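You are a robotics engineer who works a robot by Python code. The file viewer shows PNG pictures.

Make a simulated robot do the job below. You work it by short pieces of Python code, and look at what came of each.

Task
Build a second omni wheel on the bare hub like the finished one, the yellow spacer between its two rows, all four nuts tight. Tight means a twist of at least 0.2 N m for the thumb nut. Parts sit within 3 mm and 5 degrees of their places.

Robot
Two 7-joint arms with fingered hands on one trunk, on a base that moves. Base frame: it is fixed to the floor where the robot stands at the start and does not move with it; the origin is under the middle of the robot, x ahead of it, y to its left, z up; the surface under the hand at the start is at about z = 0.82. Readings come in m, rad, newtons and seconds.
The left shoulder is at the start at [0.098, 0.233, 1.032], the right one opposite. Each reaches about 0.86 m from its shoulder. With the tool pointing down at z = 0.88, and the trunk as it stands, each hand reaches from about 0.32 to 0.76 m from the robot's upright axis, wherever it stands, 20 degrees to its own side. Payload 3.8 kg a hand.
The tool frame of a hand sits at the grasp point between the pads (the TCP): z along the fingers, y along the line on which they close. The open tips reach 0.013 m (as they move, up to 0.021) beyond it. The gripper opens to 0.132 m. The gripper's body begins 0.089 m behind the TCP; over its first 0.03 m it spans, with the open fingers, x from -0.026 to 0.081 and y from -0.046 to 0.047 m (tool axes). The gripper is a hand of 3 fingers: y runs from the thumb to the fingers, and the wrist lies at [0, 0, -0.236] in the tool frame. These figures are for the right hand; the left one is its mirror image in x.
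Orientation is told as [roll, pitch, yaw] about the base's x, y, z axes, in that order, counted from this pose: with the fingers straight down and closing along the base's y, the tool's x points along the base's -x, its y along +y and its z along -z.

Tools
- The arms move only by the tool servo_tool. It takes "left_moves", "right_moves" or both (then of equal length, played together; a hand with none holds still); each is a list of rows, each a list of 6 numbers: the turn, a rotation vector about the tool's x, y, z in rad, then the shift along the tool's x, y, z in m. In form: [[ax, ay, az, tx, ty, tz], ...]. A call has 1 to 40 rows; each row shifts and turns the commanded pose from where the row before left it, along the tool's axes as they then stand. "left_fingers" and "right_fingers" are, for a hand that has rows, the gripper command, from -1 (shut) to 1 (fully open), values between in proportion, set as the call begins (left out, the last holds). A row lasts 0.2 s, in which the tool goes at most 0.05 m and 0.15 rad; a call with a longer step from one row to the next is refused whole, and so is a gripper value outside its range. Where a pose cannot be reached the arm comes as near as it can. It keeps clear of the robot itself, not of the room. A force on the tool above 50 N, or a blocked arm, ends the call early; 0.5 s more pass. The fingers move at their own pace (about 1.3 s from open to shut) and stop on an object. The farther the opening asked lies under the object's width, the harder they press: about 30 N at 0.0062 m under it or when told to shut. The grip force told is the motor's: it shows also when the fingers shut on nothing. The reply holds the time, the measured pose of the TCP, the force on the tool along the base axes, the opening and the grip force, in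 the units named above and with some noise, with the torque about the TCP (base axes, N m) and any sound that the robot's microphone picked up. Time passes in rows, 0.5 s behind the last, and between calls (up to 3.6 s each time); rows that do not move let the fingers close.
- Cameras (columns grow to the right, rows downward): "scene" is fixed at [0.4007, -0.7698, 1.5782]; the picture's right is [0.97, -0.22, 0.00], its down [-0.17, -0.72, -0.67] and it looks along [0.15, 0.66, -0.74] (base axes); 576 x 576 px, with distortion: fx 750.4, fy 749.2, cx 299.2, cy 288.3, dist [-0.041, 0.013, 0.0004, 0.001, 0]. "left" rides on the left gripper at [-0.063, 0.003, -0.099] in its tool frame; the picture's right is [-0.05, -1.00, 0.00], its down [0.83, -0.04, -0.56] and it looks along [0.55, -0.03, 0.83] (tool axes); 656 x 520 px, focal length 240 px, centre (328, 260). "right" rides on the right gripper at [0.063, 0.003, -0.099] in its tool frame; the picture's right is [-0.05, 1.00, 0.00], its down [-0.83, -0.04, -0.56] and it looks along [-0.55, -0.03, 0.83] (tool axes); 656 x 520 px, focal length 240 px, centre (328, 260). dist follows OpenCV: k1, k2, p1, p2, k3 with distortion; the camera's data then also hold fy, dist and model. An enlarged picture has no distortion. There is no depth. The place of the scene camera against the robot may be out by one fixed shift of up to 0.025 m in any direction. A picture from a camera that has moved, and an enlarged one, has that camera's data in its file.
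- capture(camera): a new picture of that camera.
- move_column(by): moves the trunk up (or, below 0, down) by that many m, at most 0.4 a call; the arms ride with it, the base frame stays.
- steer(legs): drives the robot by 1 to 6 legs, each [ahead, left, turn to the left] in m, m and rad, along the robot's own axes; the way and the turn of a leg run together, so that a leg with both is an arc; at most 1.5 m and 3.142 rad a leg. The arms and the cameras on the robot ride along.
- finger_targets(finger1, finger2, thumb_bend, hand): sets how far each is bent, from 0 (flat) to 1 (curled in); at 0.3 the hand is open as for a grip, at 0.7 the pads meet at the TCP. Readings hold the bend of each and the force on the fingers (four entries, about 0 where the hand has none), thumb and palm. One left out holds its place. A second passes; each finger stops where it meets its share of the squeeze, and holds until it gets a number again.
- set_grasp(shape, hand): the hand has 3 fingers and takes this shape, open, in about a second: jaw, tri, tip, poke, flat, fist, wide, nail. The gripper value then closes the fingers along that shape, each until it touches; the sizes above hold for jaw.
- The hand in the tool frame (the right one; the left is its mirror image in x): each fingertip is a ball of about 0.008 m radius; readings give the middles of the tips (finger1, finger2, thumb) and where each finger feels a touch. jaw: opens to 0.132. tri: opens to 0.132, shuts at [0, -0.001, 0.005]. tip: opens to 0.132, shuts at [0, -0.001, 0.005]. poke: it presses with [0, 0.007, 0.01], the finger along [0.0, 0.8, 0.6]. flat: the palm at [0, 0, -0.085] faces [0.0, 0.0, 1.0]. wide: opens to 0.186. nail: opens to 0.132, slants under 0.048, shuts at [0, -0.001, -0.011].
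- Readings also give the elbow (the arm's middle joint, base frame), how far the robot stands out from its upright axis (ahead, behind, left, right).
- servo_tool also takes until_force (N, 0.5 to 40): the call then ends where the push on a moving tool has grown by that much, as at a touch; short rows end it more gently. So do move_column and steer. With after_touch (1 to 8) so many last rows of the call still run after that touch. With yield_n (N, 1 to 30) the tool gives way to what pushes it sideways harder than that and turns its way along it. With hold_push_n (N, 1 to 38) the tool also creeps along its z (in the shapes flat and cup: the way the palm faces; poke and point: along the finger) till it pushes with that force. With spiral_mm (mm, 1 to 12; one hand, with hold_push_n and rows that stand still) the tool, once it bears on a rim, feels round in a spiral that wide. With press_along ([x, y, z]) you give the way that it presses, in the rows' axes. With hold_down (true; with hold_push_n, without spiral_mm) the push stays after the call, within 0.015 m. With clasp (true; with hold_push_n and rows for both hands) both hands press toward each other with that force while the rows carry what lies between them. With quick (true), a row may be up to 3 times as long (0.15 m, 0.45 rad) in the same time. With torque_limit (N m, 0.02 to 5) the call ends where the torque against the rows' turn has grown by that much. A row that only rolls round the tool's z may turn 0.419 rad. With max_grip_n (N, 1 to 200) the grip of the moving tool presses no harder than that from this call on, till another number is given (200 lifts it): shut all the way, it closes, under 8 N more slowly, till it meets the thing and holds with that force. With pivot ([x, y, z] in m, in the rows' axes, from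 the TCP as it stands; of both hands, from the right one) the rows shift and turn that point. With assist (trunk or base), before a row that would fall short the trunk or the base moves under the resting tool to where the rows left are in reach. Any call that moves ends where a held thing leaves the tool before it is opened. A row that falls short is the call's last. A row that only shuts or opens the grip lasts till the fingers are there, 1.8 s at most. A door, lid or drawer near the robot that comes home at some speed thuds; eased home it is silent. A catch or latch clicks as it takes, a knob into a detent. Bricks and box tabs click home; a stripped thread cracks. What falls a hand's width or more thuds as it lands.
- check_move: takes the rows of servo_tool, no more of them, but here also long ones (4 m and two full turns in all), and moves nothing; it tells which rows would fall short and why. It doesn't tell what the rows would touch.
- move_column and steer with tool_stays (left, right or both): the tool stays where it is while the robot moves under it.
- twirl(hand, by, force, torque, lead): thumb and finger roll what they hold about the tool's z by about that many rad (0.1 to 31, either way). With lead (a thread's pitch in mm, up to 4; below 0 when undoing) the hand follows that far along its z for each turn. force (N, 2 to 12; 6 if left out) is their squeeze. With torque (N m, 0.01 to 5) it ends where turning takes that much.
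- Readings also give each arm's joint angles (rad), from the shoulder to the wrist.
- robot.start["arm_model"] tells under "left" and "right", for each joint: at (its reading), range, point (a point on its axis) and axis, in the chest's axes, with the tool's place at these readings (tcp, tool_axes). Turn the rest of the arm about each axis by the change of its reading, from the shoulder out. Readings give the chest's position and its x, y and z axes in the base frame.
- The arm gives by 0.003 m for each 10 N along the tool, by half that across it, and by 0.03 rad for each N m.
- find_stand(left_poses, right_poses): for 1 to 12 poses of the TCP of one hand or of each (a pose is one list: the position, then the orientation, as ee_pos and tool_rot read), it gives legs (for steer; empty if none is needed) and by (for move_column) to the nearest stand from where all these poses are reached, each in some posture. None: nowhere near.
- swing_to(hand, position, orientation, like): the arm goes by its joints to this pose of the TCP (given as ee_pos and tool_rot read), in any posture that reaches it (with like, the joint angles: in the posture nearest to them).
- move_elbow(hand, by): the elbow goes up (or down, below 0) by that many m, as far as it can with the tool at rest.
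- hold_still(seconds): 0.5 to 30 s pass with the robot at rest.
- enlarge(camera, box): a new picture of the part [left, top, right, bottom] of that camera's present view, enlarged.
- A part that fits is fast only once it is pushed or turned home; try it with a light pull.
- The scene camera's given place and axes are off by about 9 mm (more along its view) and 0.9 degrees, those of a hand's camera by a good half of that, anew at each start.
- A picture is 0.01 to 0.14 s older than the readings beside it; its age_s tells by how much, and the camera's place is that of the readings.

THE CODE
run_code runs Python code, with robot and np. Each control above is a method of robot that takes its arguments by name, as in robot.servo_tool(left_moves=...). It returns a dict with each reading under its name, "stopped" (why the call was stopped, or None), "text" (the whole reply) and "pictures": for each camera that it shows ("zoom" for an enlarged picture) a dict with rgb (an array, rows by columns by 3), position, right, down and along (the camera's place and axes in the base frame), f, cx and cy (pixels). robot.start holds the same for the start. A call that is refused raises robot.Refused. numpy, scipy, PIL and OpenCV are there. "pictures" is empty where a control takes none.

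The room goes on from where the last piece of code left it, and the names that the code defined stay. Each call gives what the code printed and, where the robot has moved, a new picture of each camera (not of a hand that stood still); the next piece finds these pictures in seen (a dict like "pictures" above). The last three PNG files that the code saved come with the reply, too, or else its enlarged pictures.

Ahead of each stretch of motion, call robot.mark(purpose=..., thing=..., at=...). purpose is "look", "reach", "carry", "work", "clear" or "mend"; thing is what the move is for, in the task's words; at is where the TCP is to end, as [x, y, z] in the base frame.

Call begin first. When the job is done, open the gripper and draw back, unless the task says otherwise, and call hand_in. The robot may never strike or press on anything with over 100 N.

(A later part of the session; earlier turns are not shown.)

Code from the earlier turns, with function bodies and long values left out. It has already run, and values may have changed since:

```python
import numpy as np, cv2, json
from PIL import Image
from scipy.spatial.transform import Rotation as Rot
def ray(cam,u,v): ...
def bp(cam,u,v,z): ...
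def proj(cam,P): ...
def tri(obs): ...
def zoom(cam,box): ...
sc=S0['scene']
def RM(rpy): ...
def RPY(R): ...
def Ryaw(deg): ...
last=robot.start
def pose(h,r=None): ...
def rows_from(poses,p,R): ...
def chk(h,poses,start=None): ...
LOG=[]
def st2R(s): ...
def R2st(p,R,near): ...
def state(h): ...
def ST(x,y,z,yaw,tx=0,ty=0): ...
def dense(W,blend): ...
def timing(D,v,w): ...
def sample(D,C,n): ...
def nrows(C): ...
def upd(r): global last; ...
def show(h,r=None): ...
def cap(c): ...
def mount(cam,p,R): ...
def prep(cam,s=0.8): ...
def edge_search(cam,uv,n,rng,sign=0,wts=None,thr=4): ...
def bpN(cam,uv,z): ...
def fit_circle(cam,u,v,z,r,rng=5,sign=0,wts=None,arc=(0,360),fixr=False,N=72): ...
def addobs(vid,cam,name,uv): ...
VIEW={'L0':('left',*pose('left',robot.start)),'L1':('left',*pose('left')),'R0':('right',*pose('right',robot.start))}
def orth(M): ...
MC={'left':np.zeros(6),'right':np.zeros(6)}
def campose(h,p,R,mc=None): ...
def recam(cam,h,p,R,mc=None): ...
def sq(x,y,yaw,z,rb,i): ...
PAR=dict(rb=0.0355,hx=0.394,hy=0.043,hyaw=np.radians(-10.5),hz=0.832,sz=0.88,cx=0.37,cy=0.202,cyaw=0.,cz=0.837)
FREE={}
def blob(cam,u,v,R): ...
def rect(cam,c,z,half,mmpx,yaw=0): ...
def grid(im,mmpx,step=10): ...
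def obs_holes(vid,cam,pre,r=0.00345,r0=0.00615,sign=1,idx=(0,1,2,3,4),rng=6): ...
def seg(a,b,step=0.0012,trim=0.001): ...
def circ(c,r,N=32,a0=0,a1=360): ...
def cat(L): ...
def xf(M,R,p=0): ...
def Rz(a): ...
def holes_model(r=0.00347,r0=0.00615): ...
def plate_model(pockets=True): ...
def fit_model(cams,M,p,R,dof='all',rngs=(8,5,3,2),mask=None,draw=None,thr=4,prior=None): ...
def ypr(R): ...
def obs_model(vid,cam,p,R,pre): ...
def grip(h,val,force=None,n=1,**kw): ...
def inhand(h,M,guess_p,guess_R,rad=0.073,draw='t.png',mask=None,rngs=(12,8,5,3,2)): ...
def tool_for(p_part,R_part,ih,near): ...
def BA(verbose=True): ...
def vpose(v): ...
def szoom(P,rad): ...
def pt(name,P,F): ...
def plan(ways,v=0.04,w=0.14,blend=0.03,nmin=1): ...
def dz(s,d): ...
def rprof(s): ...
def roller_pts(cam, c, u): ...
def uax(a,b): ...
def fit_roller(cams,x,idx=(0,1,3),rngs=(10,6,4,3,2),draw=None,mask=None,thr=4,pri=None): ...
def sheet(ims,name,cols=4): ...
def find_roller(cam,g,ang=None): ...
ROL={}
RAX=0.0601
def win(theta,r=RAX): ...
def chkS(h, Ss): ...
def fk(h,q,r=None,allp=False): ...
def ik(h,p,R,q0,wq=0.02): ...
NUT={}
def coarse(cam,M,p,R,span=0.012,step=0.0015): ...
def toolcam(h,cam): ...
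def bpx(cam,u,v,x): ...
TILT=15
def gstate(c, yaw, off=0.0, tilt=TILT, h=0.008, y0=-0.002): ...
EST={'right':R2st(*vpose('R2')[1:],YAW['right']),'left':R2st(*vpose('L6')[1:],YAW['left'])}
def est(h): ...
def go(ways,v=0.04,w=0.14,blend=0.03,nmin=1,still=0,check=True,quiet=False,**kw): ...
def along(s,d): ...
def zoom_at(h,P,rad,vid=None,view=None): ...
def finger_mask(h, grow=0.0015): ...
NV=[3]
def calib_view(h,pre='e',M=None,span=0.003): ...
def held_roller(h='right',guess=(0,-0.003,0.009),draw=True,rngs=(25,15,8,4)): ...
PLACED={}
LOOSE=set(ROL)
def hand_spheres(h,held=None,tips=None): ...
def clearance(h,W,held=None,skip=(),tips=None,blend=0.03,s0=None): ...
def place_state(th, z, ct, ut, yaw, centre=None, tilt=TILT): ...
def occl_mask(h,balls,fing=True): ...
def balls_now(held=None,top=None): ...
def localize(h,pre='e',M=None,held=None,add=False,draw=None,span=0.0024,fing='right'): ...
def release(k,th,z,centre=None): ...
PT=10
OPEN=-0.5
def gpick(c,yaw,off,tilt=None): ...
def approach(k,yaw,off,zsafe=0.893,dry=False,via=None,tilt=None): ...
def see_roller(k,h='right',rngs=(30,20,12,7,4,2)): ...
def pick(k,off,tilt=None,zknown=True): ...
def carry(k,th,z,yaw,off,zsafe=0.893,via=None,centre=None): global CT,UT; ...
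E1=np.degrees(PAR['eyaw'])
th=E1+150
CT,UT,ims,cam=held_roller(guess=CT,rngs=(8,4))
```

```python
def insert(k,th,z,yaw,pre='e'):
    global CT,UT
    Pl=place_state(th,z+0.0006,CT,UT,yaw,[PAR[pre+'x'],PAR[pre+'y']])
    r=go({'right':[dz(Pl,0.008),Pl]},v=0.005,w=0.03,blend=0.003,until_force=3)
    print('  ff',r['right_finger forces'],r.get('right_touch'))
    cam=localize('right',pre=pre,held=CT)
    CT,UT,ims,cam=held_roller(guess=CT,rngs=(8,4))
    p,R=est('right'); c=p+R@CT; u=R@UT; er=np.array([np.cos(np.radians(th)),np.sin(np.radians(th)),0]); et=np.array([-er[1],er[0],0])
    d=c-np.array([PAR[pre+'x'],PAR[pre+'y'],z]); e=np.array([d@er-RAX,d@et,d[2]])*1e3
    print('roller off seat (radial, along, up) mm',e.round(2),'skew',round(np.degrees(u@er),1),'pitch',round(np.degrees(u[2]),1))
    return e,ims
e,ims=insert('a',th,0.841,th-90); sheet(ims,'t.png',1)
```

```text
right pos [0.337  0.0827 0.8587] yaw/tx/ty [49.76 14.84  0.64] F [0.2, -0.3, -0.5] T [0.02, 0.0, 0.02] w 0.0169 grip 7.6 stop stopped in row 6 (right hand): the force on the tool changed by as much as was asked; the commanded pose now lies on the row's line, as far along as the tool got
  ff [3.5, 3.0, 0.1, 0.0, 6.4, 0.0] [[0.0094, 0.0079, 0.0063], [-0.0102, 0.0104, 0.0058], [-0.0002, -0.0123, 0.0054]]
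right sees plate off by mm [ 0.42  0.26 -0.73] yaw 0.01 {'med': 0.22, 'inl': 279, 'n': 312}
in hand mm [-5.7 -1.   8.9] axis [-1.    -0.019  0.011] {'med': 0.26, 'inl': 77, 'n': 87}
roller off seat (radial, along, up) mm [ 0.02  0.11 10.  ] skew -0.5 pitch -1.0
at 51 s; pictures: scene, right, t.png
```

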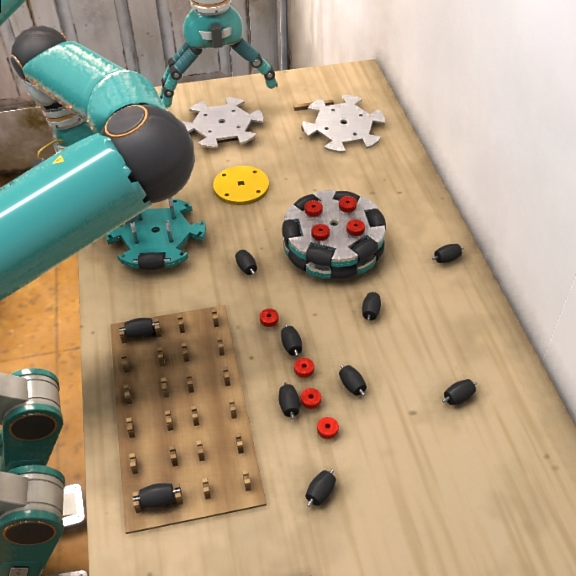

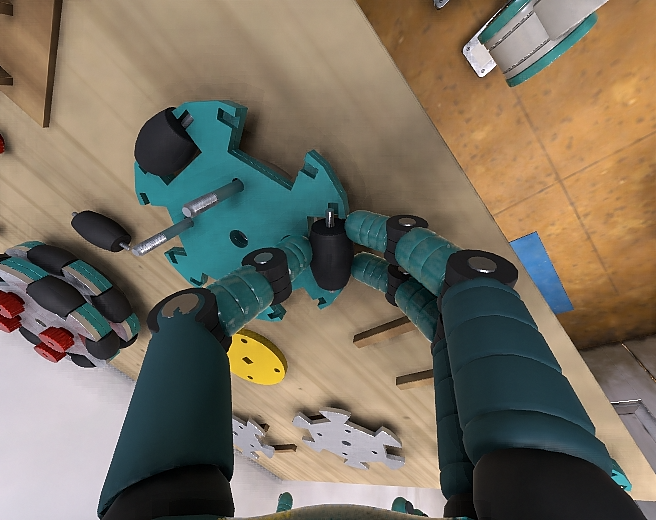

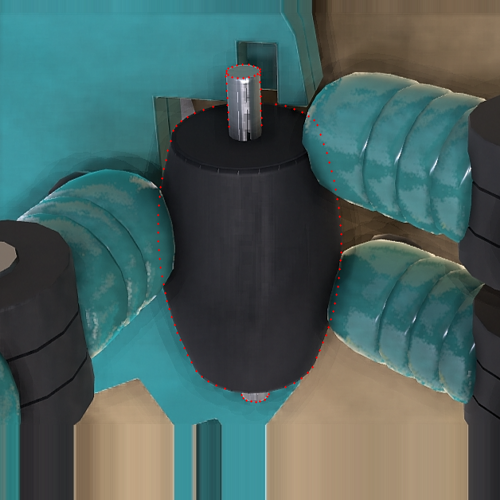

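```python
print(LOG[-1]['text'][-400:])
s4=pt('s4',PAR,FREE); p,R=est('right'); print('stud tip in tool frame',R.T@(s4-p)*1e3)
a=zoom_at('left',s4+[0,0,-0.008],0.04); b=szoom(s4+[0,0,-0.01],0.04)
c=zoom('right',[200,220,320,340])
uv=proj(recam(c,'right',p,R),[s4])[0]; print(uv)
```

```text
eft (down, up): [-0.321, 0.161]
robot x, y, heading: [0.0017, -0.0023, -0.003]
stands out: [0.621, 0.285, 0.556, 0.304]
chest position: [0.0522, -0.0002, 1.0209]
chest axes: [[0.8553, 0.0, -0.5181], [0.0, 1.0, 0.0], [0.5181, 0.0, 0.8553]]
stopped in row 6 (right hand): the force on the tool changed by as much as was asked; the commanded pose now lies on the row's line, as far along as the tool got
stud tip in tool frame [-14.224  -34.6195 -13.4325]
[333.1966 340.9856]
at 51 s; pictures: 204_zoom.png, 205_zoom.png, 206_zoom.png
```

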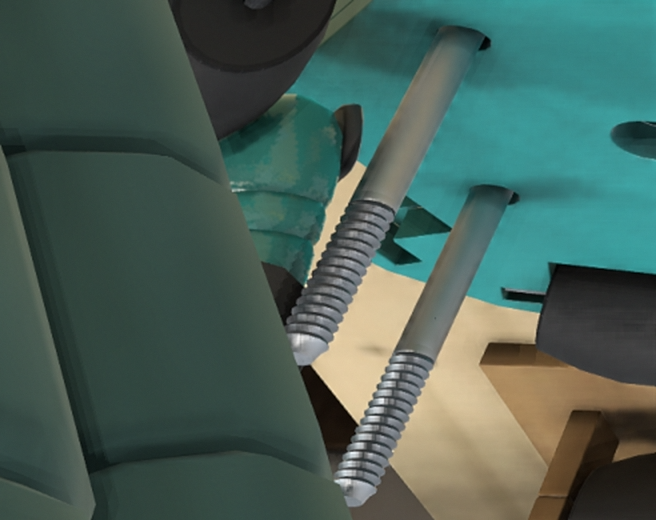

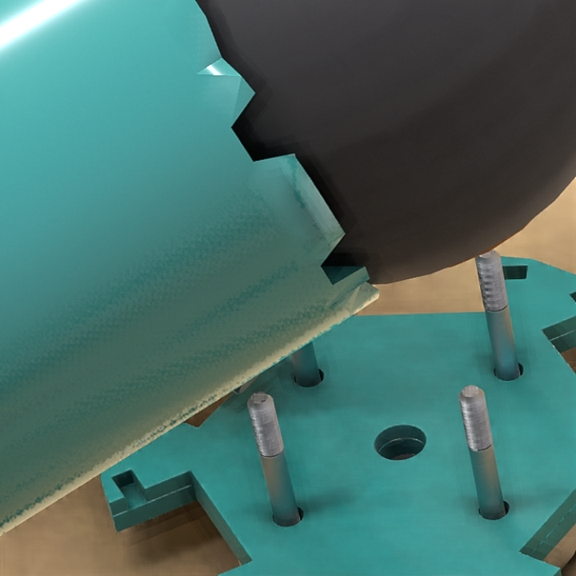

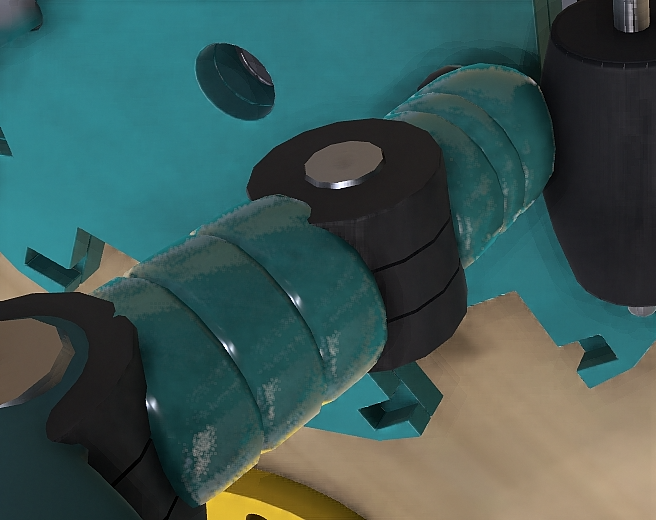

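```python
def leaned(s,ct,deg,shift=0):
    R=st2R(s); c=s[:3]+R@ct+R[:,0]*shift
    ax=np.cross([0,0,1],R[:,0]); ax/=np.linalg.norm(ax)
    R2=Rot.from_rotvec(ax*np.radians(deg)).as_matrix()@R   # top of the hand toward tool +x
    return R2st(c-R2@ct,R2,s[3])
Pl=leaned(place_state(th,0.8416,CT,UT,th-90),CT,2.5,0.0002)
print(Pl,st2R(Pl).T@(s4-Pl[:3])*1e3)
r=go({'right':[dz(Pl,0.007),Pl]},v=0.004,w=0.03,blend=0.002,until_force=4)
print('  ff',r['right_finger forces'],r.get('right_touch'))
def seat_check(th,z,pre='e'):
    global CT,UT
    cam=localize('right',pre=pre,held=CT)
    CT,UT,ims,cam=held_roller(guess=CT,rngs=(8,4))
    p,R=est('right'); c=p+R@CT; u=R@UT; er=np.array([np.cos(np.radians(th)),np.sin(np.radians(th)),0]); et=np.array([-er[1],er[0],0])
    d=c-np.array([PAR[pre+'x'],PAR[pre+'y'],z]); e=np.array([d@er-RAX,d@et,d[2]])*1e3
    print('roller off seat (radial, along, up) mm',e.round(2),'skew',round(np.degrees(u@er),1),'pitch',round(np.degrees(u[2]),1))
    return e,ims
e,ims=seat_check(th,0.841); sheet(ims,'t.png',1)
```

```text
[ 0.3357  0.0815  0.8497  0.8689  0.2616 -0.0501] [-16.3614 -37.0197 -21.8391]
right pos [0.3355 0.0816 0.8535] yaw/tx/ty [49.93 15.17 -2.84] F [-0.5, 0.3, -0.4] T [-0.03, -0.02, 0.02] w 0.0168 grip 7.8 stop stopped in row 7 (right hand): the force on the tool changed by as much as was asked; the commanded pose now lies on the row's line, as far along as the tool got
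  ff [3.6, 3.0, 0.1, 0.0, 7.5, 0.0] [[0.0103, 0.0088, 0.0059], [-0.011, 0.0089, 0.0062], [0.0009, -0.0137, 0.0072]]
right sees plate off by mm [0.37 0.34 0.95] yaw 0.18 {'med': 0.3, 'inl': 259, 'n': 289}
in hand mm [-5.7 -0.9  9. ] axis [-1.    -0.019  0.006] {'med': 0.32, 'inl': 66, 'n': 77}
roller off seat (radial, along, up) mm [0.1  0.43 3.38] skew 0.0 pitch 2.7
at 53 s; pictures: scene, right, t.png
```

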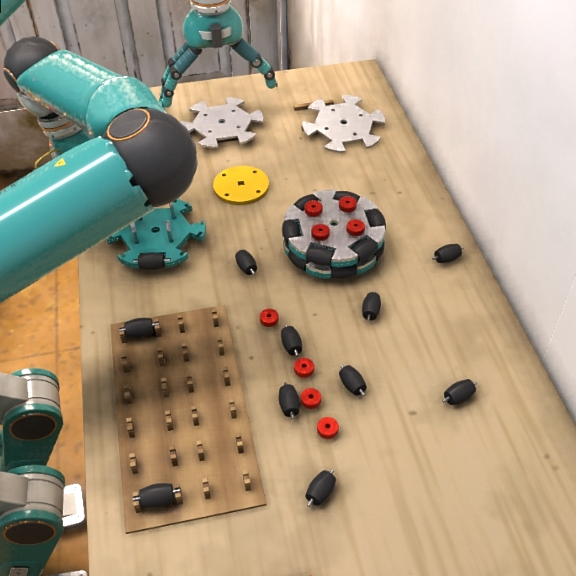

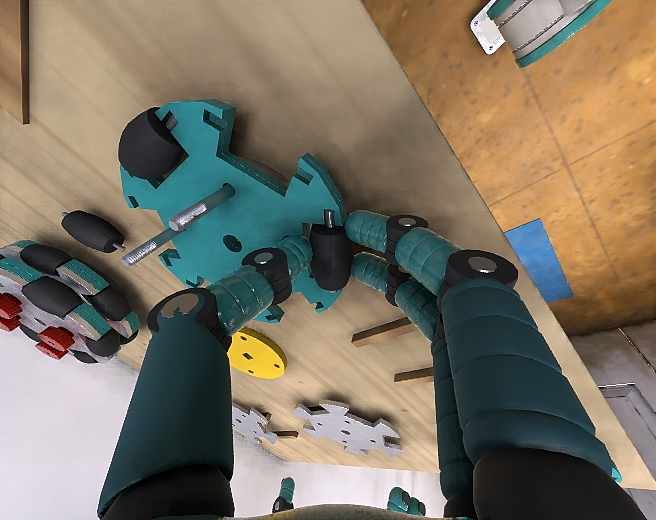

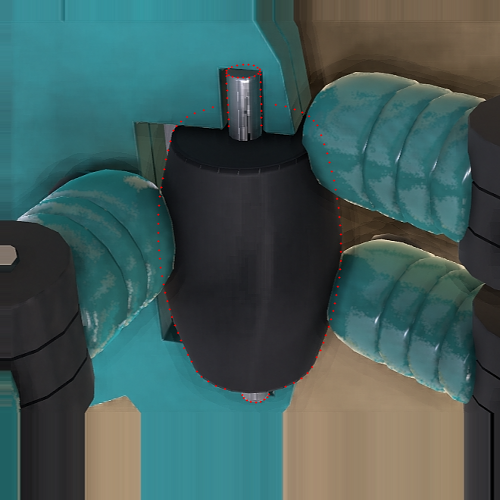

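```python
def check_seated(k,draw='t.png'):
    x0=PLACED[k]; cam=zoom_at('right',x0[:3],0.034); ims=[]; top=x0[2]+0.003
    fm=finger_mask('right',0.0005)
    x,info=fit_roller(cam,x0,idx=(0,1,2,3,4),rngs=(12,8,5,3,2),mask=lambda c,uv,P,K: fm(c,uv,P)&(P[:,2]>top-0.004),draw=(ims,450),pri=[1,1,0.002,1,0.05])
    o=cam['position']; x[:3]=o+(x[:3]-o)*0.996
    print(k,'seat error mm',((x-x0)[:3]*1e3).round(1),'deg',np.degrees((x-x0)[3:]).round(1),info)
    return x-x0,ims
robot.mark(purpose='clear',thing='roller',at=list(EST['right'][:3]))
release('a',th,0.841)
d,ims=check_seated('a'); sheet(ims,'t.png',1)
```

```text
right pos [0.3355 0.0816 0.8533] yaw/tx/ty [49.93 15.06 -2.84] F [0.4, 0.4, 0.5] T [-0.01, 0.01, 0.0] w 0.0322 grip 0.0 stop None
  tips [[0.012, 0.0254, 0.0068], [-0.0119, 0.0239, 0.0046], [0.0002, -0.0252, 0.0045]] ff [0.0, 0.0, 0.0, 0.1, 0.1, 0.1] touch None
a seat error mm [-0.1 -0.6  0.7] deg [ 0.3 -0.6] {'med': 0.38, 'inl': 69, 'n': 82}
at 54 s; pictures: scene, right, t.png
```

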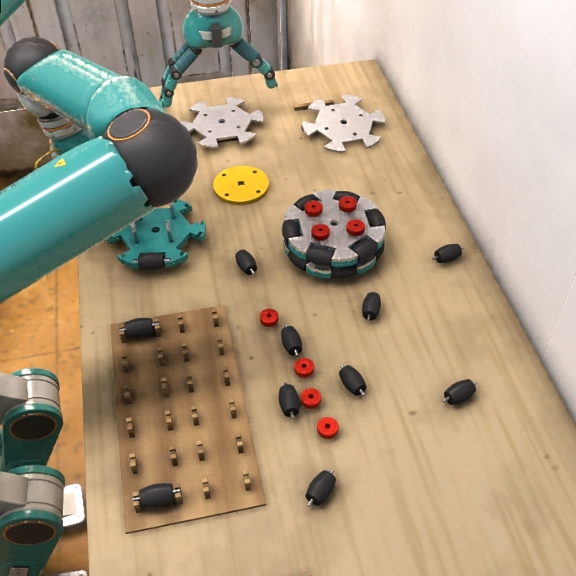

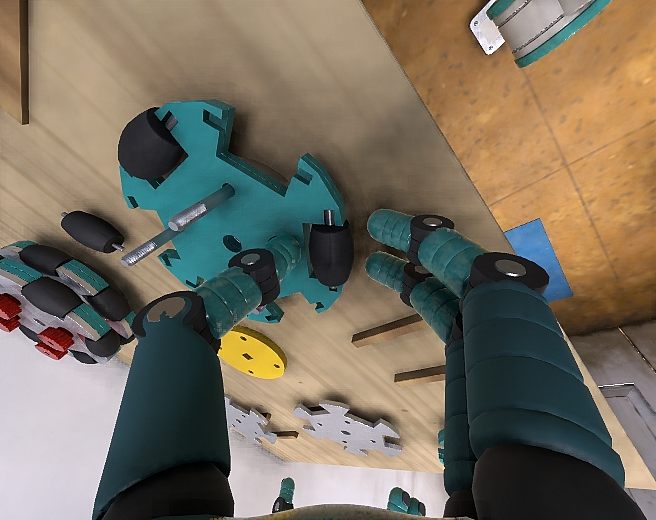

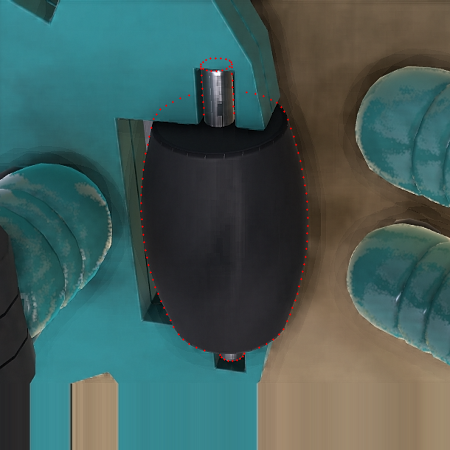

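```python
TILT=20
def gpick(c,yaw,off,tilt=None):
    lean=-np.sign(off)*6 if off else 0
    t=(7 if off else 10) if tilt is None else tilt
    ct=np.array([off,-0.002,0.0092]); s=gstate(c,yaw,off,tilt=t,h=ct[2],y0=ct[1])
    return leaned(s,ct,lean) if lean else s
def place_state(th,z,ct,ut,yaw,centre=None,tilt=None):
    tilt=TILT if tilt is None else tilt
    c=np.array([*(np.array(centre if centre is not None else [PAR['ex'],PAR['ey']])+RAX*np.array([np.cos(np.radians(th)),np.sin(np.radians(th))])),z])
    Rn=st2R(ST(0,0,0,yaw,tilt)); ut=ut*np.sign(-ut[0]); want=-Rn[:,0]; have=Rn@ut; ax=np.cross(have,want); n=np.linalg.norm(ax)
    R=Rot.from_rotvec(ax/max(n,1e-9)*np.arcsin(n)).as_matrix()@Rn
    return R2st(c-R@ct,R,np.radians(yaw))
def held_roller(h='right',guess=(0,-0.003,0.009),draw=True,rngs=(25,15,8,4),gu=None):
    p,R=est(h); c=p+R@np.array(guess); u=R@(UT if gu is None else gu)
    cam=zoom_at(h,c,0.032); ims=[]
    x0=np.array([*c,np.arctan2(u[1],u[0]),np.arcsin(u[2])])
    x,info=fit_roller(cam,x0,idx=(0,1,3),rngs=rngs,mask=finger_mask(h,0.0005))
    x,info=fit_roller(cam,x,idx=(0,1,2,3,4),rngs=(6,4,3,2),mask=finger_mask(h,0.0005),draw=(ims,500),pri=[1,1,0.001,1,0.03])
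    ct=R.T@(x[:3]-p); ut=R.T@uax(x[3],x[4]); print('in hand mm',(ct*1e3).round(1),'axis',ut.round(3),info)
    if info['med']>0.9 or info['inl']<40: sheet(ims,'t.png',1); raise RuntimeError('in-hand fit')
    return ct,ut,ims,cam
def pick(k,off,tilt=None,zknown=True):
    global UT
    x,info,ims=see_roller(k)
    if info['med']>0.8 or info['inl']<55 or np.linalg.norm((x-ROL[k])[:3])>0.006: sheet(ims,'t.png',1); raise RuntimeError('roller not where expected')
    yaw=np.degrees(EST['right'][3]); a=np.degrees(x[3]); a=yaw+(a-yaw+90)%180-90
    c=x[:3].copy(); c[2]=0.5*(c[2]+ROL[k][2]) if zknown else c[2]
    G=gpick(c,a,off,tilt); go({'right':[G]},v=0.012,quiet=True); UT=st2R(G).T@uax(np.radians(a),0)
    r=grip('right',-1,8,n=3)
    if not(0.012<r['right_width']<0.024): raise RuntimeError('grip')
E1=np.degrees(PAR['eyaw'])
for th_,off in ((E1+210,0.0055),(E1+330,-0.0055),(E1+30,0.0055),(E1+90,0)):
    G=gpick([0,0,0],0,off); u_=st2R(G).T@uax(0,0); s_=place_state(th_,0.841,np.array([off,-0.002,0.009]),u_,(th_-90)%360)
    print(round(th_),np.degrees(s_[3:]).round(1),chkS('right',[along(EST['right'],-0.06),ST(0.42,-0.03,0.91,120),dz(s_,0.06),s_])[:150])
approach('f',93.3,0.0055,zsafe=0.912)
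x,info,ims=see_roller('f'); sheet(ims,'t.png',1)
```

```text
199 [108.6  20.    6. ] every row is in reach
319 [229.2  20.   -6. ] every row is in reach
19 [288.6  20.    6. ] every row is in reach
79 [348.9  20.    0. ] every row is in reach
clearance {'table': 3.6, 'plate': 2.8, 'stud': 4.0, 'rf': 3.5, 'ra': 5.4}
right pos [ 0.5266 -0.1739  0.8679] yaw/tx/ty [93.93  7.19  5.8 ] F [-0.2, 0.0, -1.1] T [0.0, -0.01, 0.01] w 0.0327 grip 0.0 stop None
f seen [ 0.5297 -0.1852  0.8332] [93.1 -1.2] diff mm [-1.6 -0.3  1.2] {'med': 0.42, 'inl': 97, 'n': 120}
at 57 s; pictures: scene, right, t.png
```

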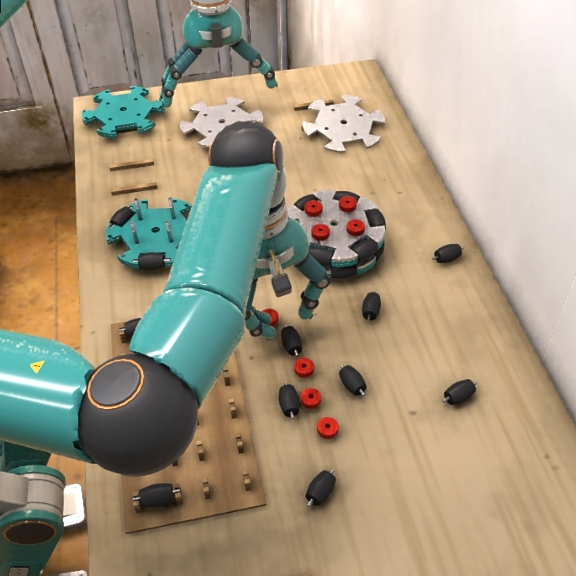

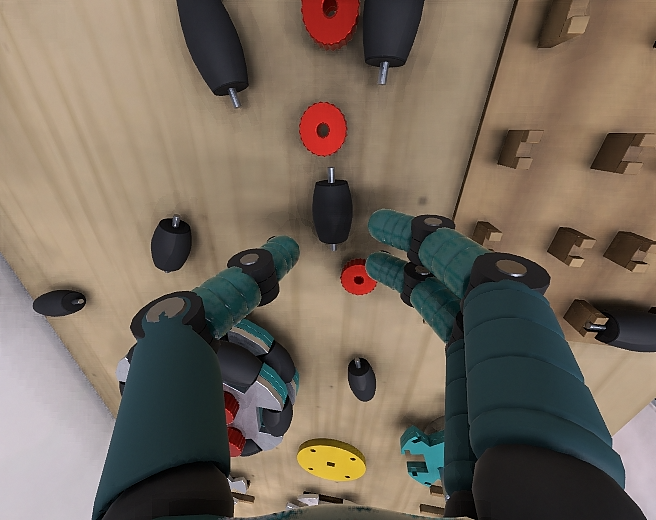

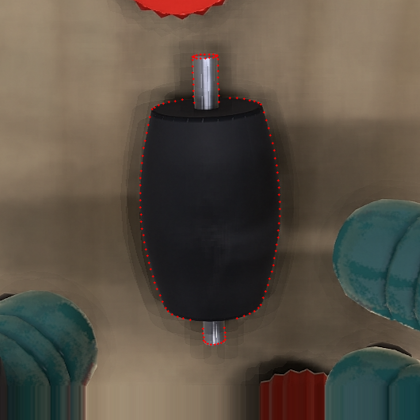

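```python
cN=zoom_at('right',NUT['n2'],0.016); f=fit_circle(cN,*proj(cN,[NUT['n2']])[0],0.829,0.0118,rng=25,wts=[1,-1,0],sign=-1); f2=fit_circle(cN,*f['uv'],0.829,0.0031,rng=10)
scam=recam(sc,*VIEW['S']); print(f,f2); print(tri([(cN,*f2['uv']),(scam,*proj(scam,[NUT['n2']])[0])]))
pick('f',0.0055)
th=E1+210
carry('f',th,0.841,th-90,0.0055,zsafe=0.905)
CT,UT,ims,cam=held_roller(guess=CT,rngs=(8,4)); sheet(ims,'t.png',1)
localize('right',held=CT,add=True,draw='u.png')
p,R=est('right'); print('stud',R.T@(pt('s3',PAR,FREE)-p)*1e3)
```

```text
{'c': array([ 0.5365, -0.2277,  0.829 ]), 'r': np.float64(0.012429689133764951), 'uv': array([336.1072, 235.0077]), 'res': 0.051797844525711643, 'n': 66} {'c': array([ 0.5365, -0.2277,  0.829 ]), 'r': np.float64(0.0031065362072827583), 'uv': array([336.6451, 235.149 ]), 'res': 0.03105908860806918, 'n': 72}
(array([ 0.5362, -0.2277,  0.8327]), [0.00027483182226042924, 0.0002748318222602926])
f seen [ 0.5298 -0.1852  0.8332] [93.1 -1.2] diff mm [-1.6 -0.3  1.2] {'med': 0.44, 'inl': 95, 'n': 120}
right pos [ 0.527  -0.179   0.8408] yaw/tx/ty [93.58  7.2   5.74] F [0.7, -0.1, 0.3] T [-0.03, 0.0, -0.01] w 0.0173 grip 8.0 stop None
  tips [[0.0127, 0.0132, 0.005], [-0.0126, 0.011, 0.0053], [0.0, -0.0211, 0.0042]] ff [3.0, 2.9, 0.1, 0.0, 6.3, 0.0] touch [[0.0114, 0.0086, 0.0076], [-0.0102, 0.0054, 0.0064], [0.0017, -0.0145, 0.0063]]
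in hand mm [ 6.3 -3.3 10.5] axis [-0.991  0.007 -0.131] {'med': 0.26, 'inl': 88, 'n': 99}
clearance {'table': 4.9, 'plate': 0.2, 'stud': 5.7, 'n1': 11.4, 'n2': 3.6}
right pos [0.316  0.0317 0.8652] yaw/tx/ty [107.06  20.07   7.08] F [-0.9, 0.3, -0.1] T [-0.02, 0.04, -0.01] w 0.0162 grip 7.9 stop None
in hand mm [ 6.1 -3.4 11. ] axis [-0.99   0.008 -0.144] {'med': 0.4, 'inl': 82, 'n': 101}
right sees plate off by mm [ 0.06 -0.03  0.56] yaw 0.14 {'med': 0.26, 'inl': 262, 'n': 300}
stud [ 18.1988 -42.7154   1.8831]
at 63 s; pictures: scene, right, t.png, u.png
```

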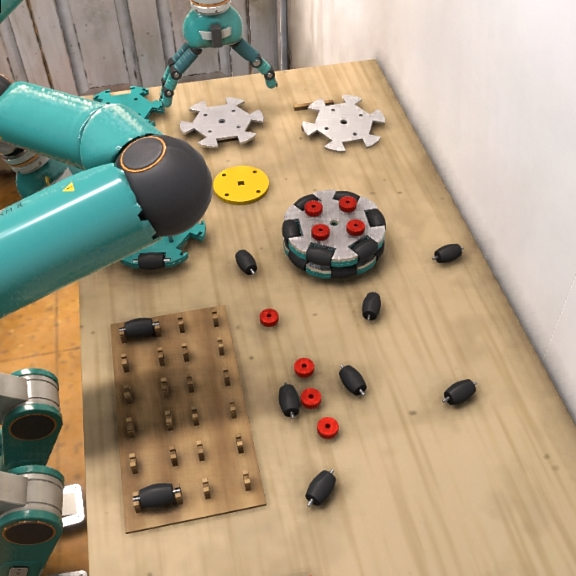

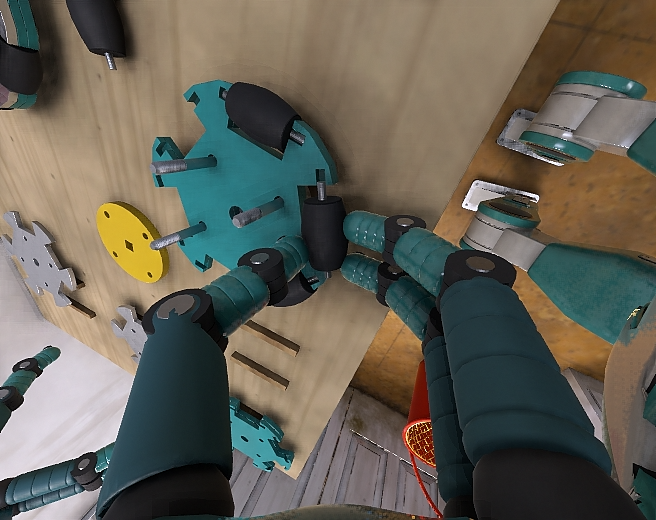

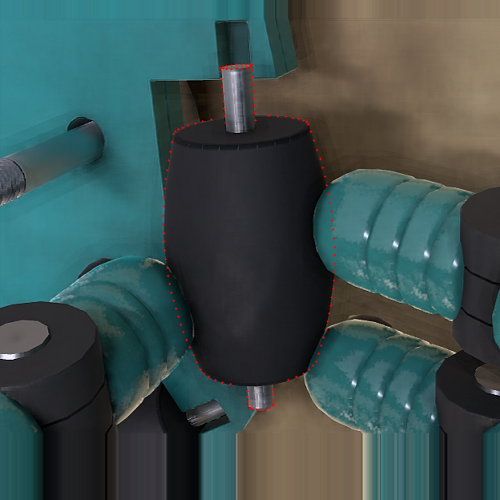

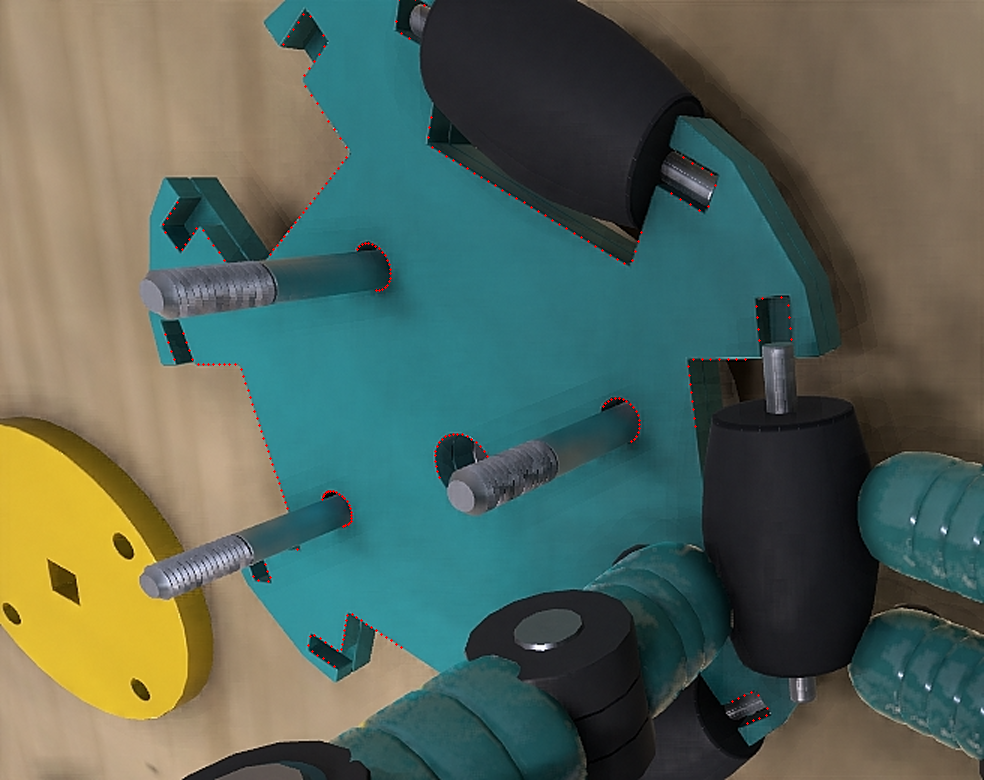

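```python
def insert(k,th,z,yaw,pre='e'):
    Pl=place_state(th,z+0.0002,CT,UT,yaw,[PAR[pre+'x'],PAR[pre+'y']])
    r=go({'right':[dz(Pl,0.009),Pl]},v=0.005,w=0.03,blend=0.003,until_force=4)
    e,ims=seat_check(th,z,pre)
    if abs(e[0])>1.0 or abs(e[1])>1.2 or e[2]>3.6: sheet(ims,'t.png',1); raise RuntimeError('not seated')
    robot.mark(purpose='clear',thing='roller',at=list(EST['right'][:3]))
    release(k,th,z,[PAR[pre+'x'],PAR[pre+'y']])
    d,ims2=check_seated(k); Image.fromarray(ims2[0]).save('seated.png')
    if abs(d[2])>0.002: raise RuntimeError('not seated after release')
insert('f',th,0.841,th-90)
approach('d',244.2,-0.0055,zsafe=0.912)
x,info,ims=see_roller('d'); sheet(ims,'t.png',1)
```

```text
right pos [0.3221 0.0308 0.8505] yaw/tx/ty [107.17  20.21   7.96] F [0.6, -0.3, -0.4] T [-0.02, 0.0, 0.01] w 0.0163 grip 8.3 stop None
right sees plate off by mm [ 0.27  0.35 -1.06] yaw 0.04 {'med': 0.18, 'inl': 276, 'n': 309}
in hand mm [ 6.1 -3.7 11. ] axis [-0.989  0.011 -0.147] {'med': 0.26, 'inl': 67, 'n': 87}
roller off seat (radial, along, up) mm [-0.1   0.12  1.77] skew 0.3 pitch -0.0
right pos [0.3221 0.031  0.8507] yaw/tx/ty [107.18  20.33   7.96] F [0.2, -0.6, 0.3] T [0.0, -0.03, 0.02] w 0.032 grip 0.0 stop None
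  tips [[0.0123, 0.0235, 0.005], [-0.0123, 0.0244, 0.0047], [0.0, -0.0263, 0.0045]] ff [0.1, 0.1, 0.0, 0.0, 0.1, 0.0] touch None
f seat error mm [-0.2 -0.4  1.2] deg [ 1.  -0.1] {'med': 0.49, 'inl': 42, 'n': 62}
clearance {'table': 3.2, 'plate': 3.8, 'stud': 5.5, 'rd': 4.6, 'rf': 4.4}
right pos [ 0.6581 -0.1486  0.868 ] yaw/tx/ty [244.23   7.14  -6.09] F [-0.8, -0.3, 0.6] T [-0.02, 0.02, 0.01] w 0.0321 grip 0.0 stop None
d seen [ 0.6448 -0.1538  0.833 ] [64.2 -0.3] diff mm [-0.7 -0.2  1. ] {'med': 0.35, 'inl': 106, 'n': 118}
at 71 s; pictures: scene, right, seated.png, t.png
```

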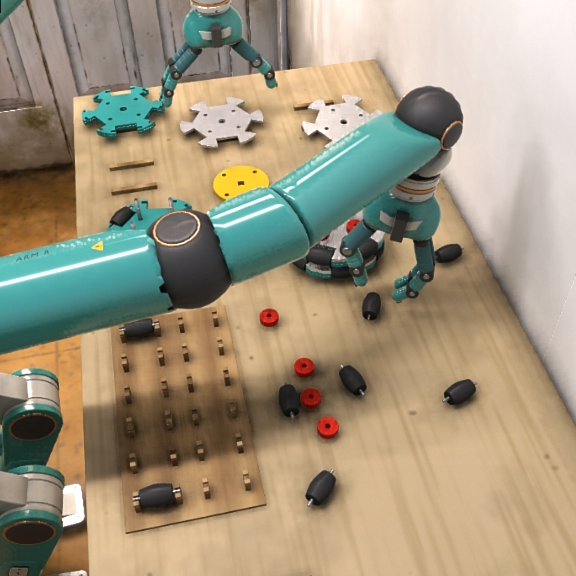

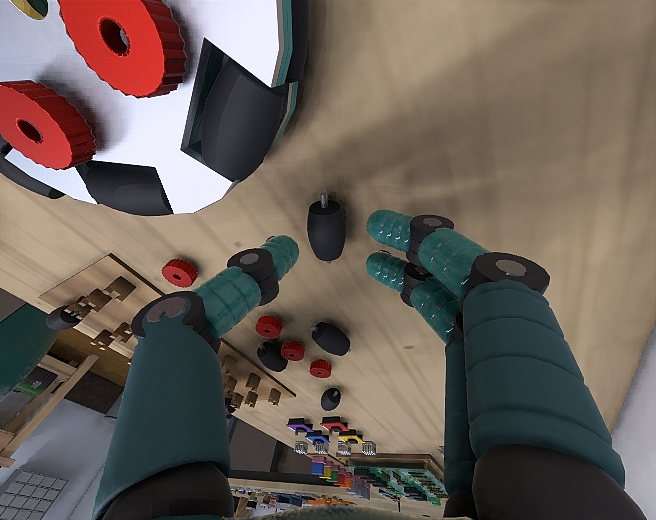

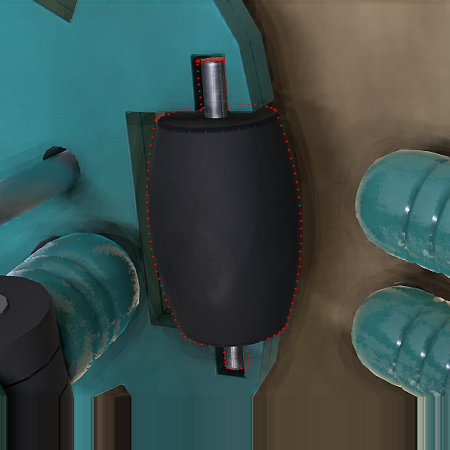

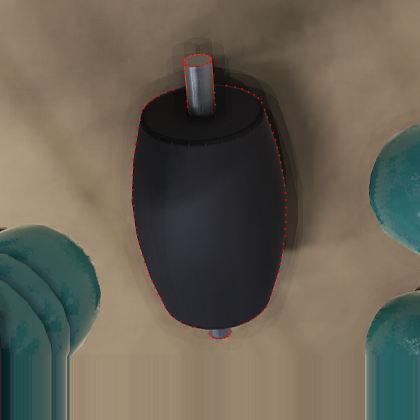

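```python
Wn=recam(zoom('right',[0,0,215,175]),'right',*est('right')); Image.fromarray(Wn['rgb']).save('wn.png')
pick('d',-0.0055)
th=E1+330
carry('d',th,0.841,th-90,-0.0055,zsafe=0.9)
CT,UT,ims,cam=held_roller(guess=CT,rngs=(8,4))
assert localize('right',held=CT,add=True) is not None
insert('d',th,0.841,th-90)
approach('c',284.0,0.0055,zsafe=0.895)
x,info,ims=see_roller('c'); sheet(ims,'t.png',1)
```

```text
d seen [ 0.6448 -0.1538  0.8331] [64.2 -0.3] diff mm [-0.7 -0.1  1.1] {'med': 0.36, 'inl': 104, 'n': 117}
right pos [ 0.6509 -0.147   0.8403] yaw/tx/ty [243.59   7.08  -6.2 ] F [-0.6, -0.1, 1.5] T [0.03, 0.01, -0.02] w 0.0166 grip 7.5 stop None
  tips [[0.0126, 0.0154, 0.0053], [-0.0123, 0.0163, 0.0055], [0.0004, -0.0172, 0.0042]] ff [3.0, 4.4, 0.0, 0.0, 7.8, 0.0] touch [[0.01, 0.0087, 0.0062], [-0.0112, 0.0114, 0.0059], [0.0002, -0.0124, 0.0057]]
in hand mm [-5.3 -1.3  8. ] axis [-0.99   0.065  0.129] {'med': 0.63, 'inl': 25, 'n': 44}
Traceback (most recent call last):
  File "code49", line 5, in <module>
    carry('d',th,0.841,th-90,-0.0055,zsafe=0.9)
    ~~~~~^^^^^^^^^^^^^^^^^^^^^^^^^^^^^^^^^^^^^^
  File "code41", line 19, in carry
    CT,UT,ims,cam=held_roller(guess=(off,-0.003,0.0095))
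                  ~~~~~~~~~~~^^^^^^^^^^^^^^^^^^^^^^^^^^^
  File "code46", line 21, in held_roller
    if info['med']>0.9 or info['inl']<40: sheet(ims,'t.png',1); raise RuntimeError('in-hand fit')
                                                                ^^^^^^^^^^^^^^^^^^^^^^^^^^^^^^^^^
RuntimeError: in-hand fit
at 74 s; pictures: scene, right, wn.png, t.png
```

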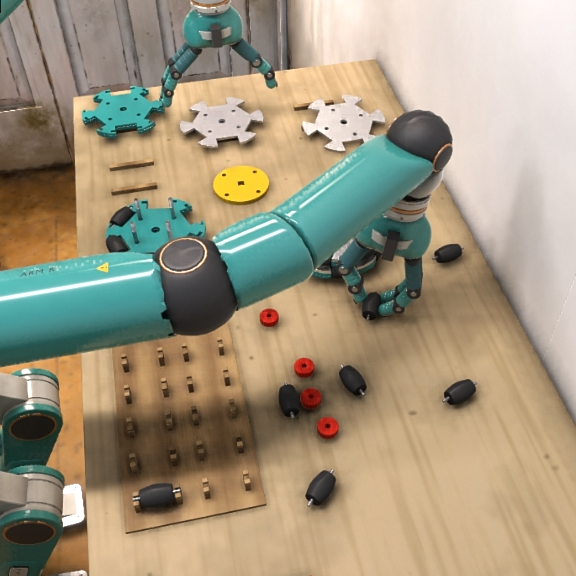

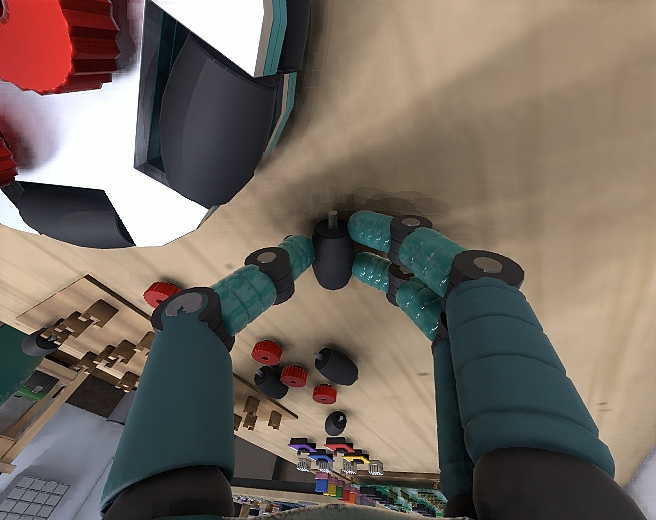

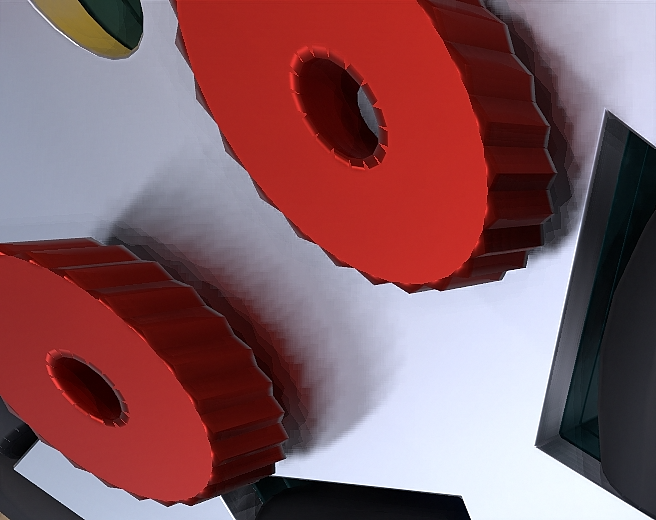

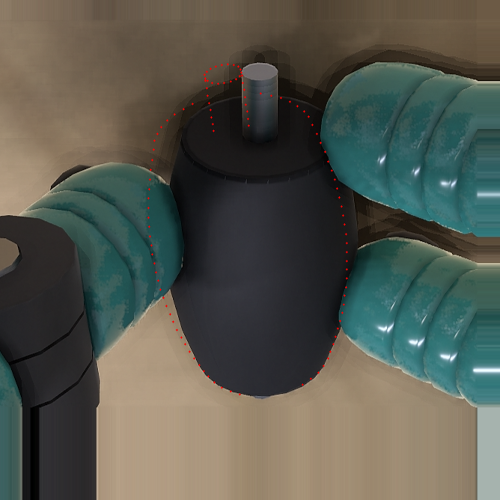

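```python
def held_roller(h='right',guess=(0,-0.003,0.009),draw=True,rngs=None,gu=None):
    p,R=est(h); u=R@(UT if gu is None else gu); t=np.array(last[h+'_fingertips'])
    ym=(t[2,1]+t[:2,1].mean())/2+0.001
    cam=zoom_at(h,p+R@np.array([guess[0],ym,guess[2]]),0.032); best=None; fm=finger_mask(h,0.0005)
    starts=[np.array(guess)] if rngs else []
    starts+=[np.array([guess[0]+dx,ym+dy,guess[2]]) for dx,dy in((0,0),(0,0.001),(0,-0.001),(0.0012,0),(-0.0012,0))]
    for g in starts:
        ims=[]; x0=np.array([*(p+R@g),np.arctan2(u[1],u[0]),np.arcsin(u[2])])
        x,info=fit_roller(cam,x0,idx=(0,1,3),rngs=(10,6,4),mask=fm,thr=2.5)
        x,info=fit_roller(cam,x,idx=(0,1,2,3,4),rngs=(6,4,3,2),mask=fm,draw=(ims,500),pri=[1,1,0.001,1,0.03],thr=2.5)
        if best is None or info['inl']>best[1]['inl']: best=(x,info,ims)
    x,info,ims=best
    ct=R.T@(x[:3]-p); ut=R.T@uax(x[3],x[4]); print('in hand mm',(ct*1e3).round(1),'axis',ut.round(3),info)
    Image.fromarray(ims[0]).save('held.png')
    if info['med']>0.9 or info['inl']<45: raise RuntimeError('in-hand fit')
    return ct,ut,ims,cam
carry('d',th,0.841,th-90,-0.0055,zsafe=0.9)
CT,UT,ims,cam=held_roller(guess=CT,rngs=(8,4))
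assert localize('right',held=CT,add=True,draw='u.png') is not None
```

```text
in hand mm [-6.1  0.1  9.3] axis [-0.994 -0.04   0.103] {'med': 0.27, 'inl': 79, 'n': 87}
clearance {'table': 4.2, 'wheel': 3.2, 'plate': -0.8, 'stud': 4.0}
right pos [0.4456 0.0055 0.8639] yaw/tx/ty [232.17  20.12  -4.97] F [-0.2, -0.9, -0.3] T [-0.02, -0.04, 0.0] w 0.0163 grip 8.5 stop None
in hand mm [-6.   0.1  9.7] axis [-0.994 -0.043  0.104] {'med': 0.28, 'inl': 77, 'n': 89}
right sees plate off by mm [ 0.29  0.23 -2.42] yaw 0.07 {'med': 0.27, 'inl': 272, 'n': 308}
at 76 s; pictures: scene, right, held.png, u.png
```

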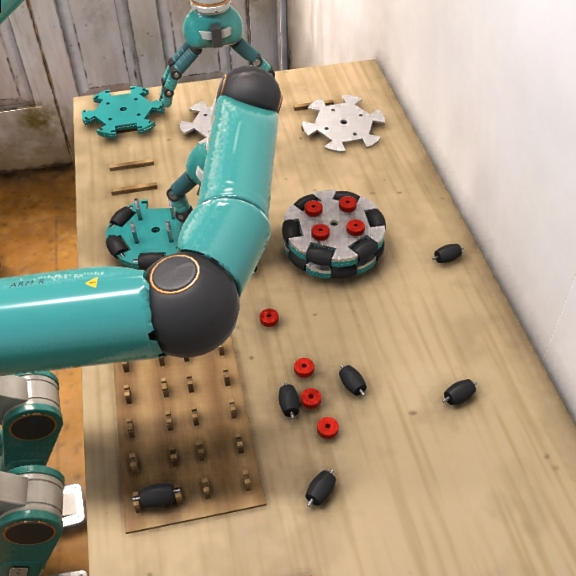

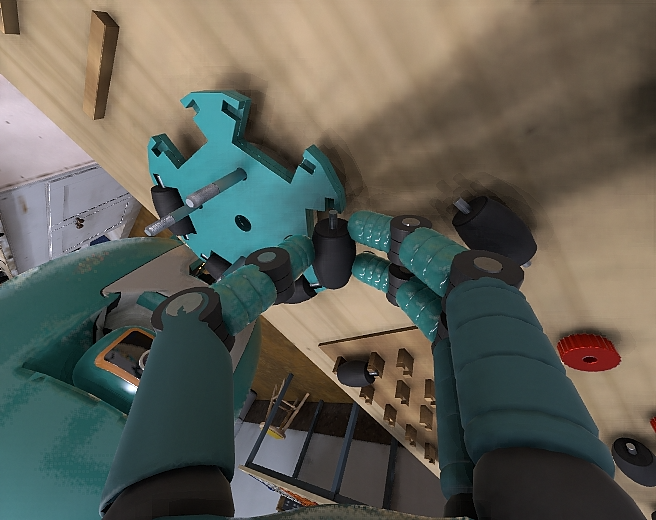

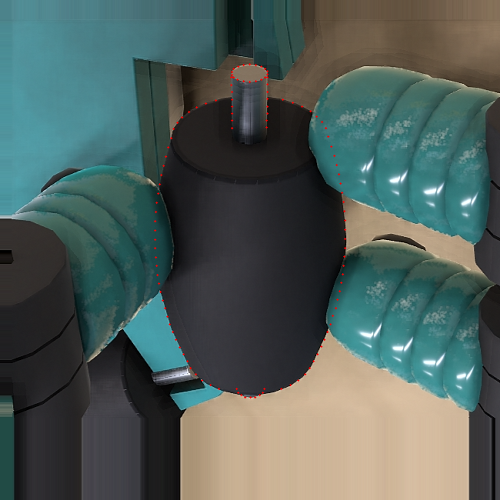

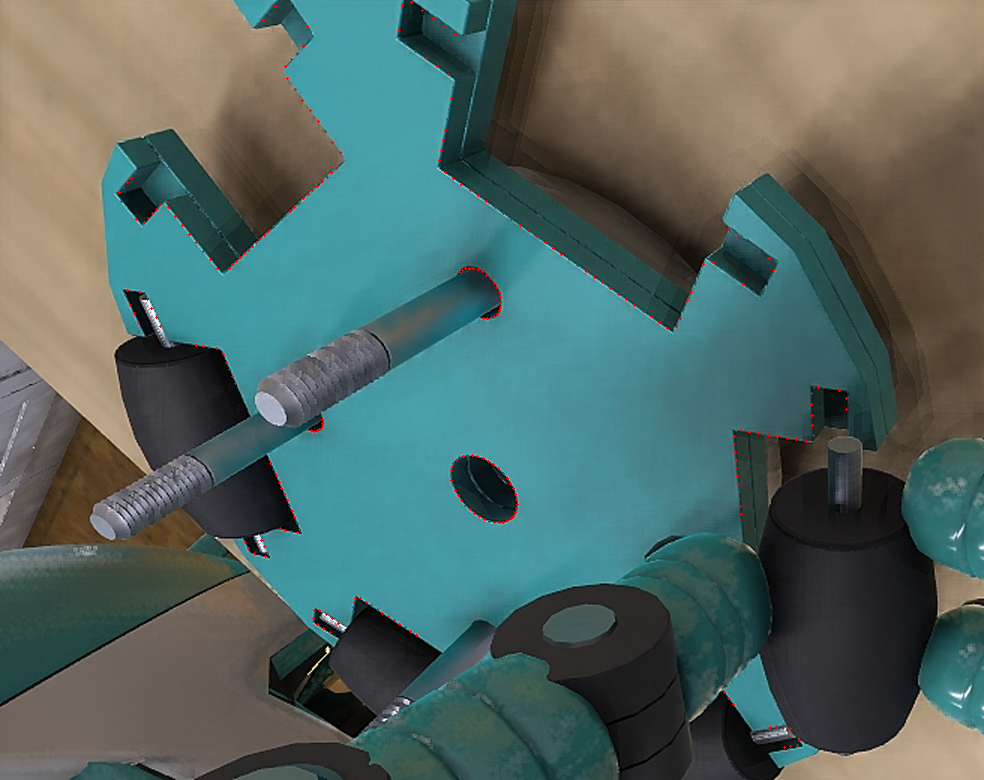

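```python
insert('d',th,0.841,th-90)
approach('c',284.0,0.0055,zsafe=0.89)
x,info,ims=see_roller('c'); sheet(ims,'t.png',1)
```

```text
right pos [0.4397 0.0086 0.8513] yaw/tx/ty [232.86  20.23  -4.91] F [0.4, 0.0, 0.5] T [0.08, 0.02, -0.01] w 0.0163 grip 7.8 stop None
right sees plate off by mm [ 0.39 -0.1  -0.99] yaw 0.03 {'med': 0.27, 'inl': 252, 'n': 298}
in hand mm [-6.2  0.1 10. ] axis [-0.994 -0.044  0.098] {'med': 0.36, 'inl': 68, 'n': 82}
roller off seat (radial, along, up) mm [-0.28 -0.47  1.55] skew 0.3 pitch 0.4
right pos [0.4406 0.0085 0.8513] yaw/tx/ty [232.76  20.18  -4.86] F [-0.1, 0.2, 0.2] T [-0.01, 0.01, -0.03] w 0.0315 grip 0.1 stop None
  tips [[0.0126, 0.0241, 0.0053], [-0.0116, 0.0237, 0.0054], [0.0002, -0.0261, 0.0049]] ff [0.0, 0.1, 0.1, 0.0, 0.0, 0.0] touch None
d seat error mm [0.2 0.3 2. ] deg [ 0.2 -0.3] {'med': 0.3, 'inl': 67, 'n': 85}
Traceback (most recent call last):
  File "code51", line 2, in <module>
    insert('d',th,0.841,th-90)
    ~~~~~~^^^^^^^^^^^^^^^^^^^^
  File "code48", line 10, in insert
    if abs(d[2])>0.002: raise RuntimeError('not seated after release')
                        ^^^^^^^^^^^^^^^^^^^^^^^^^^^^^^^^^^^^^^^^^^^^^^
RuntimeError: not seated after release
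at 79 s; pictures: scene, right, held.png, seated.png
```

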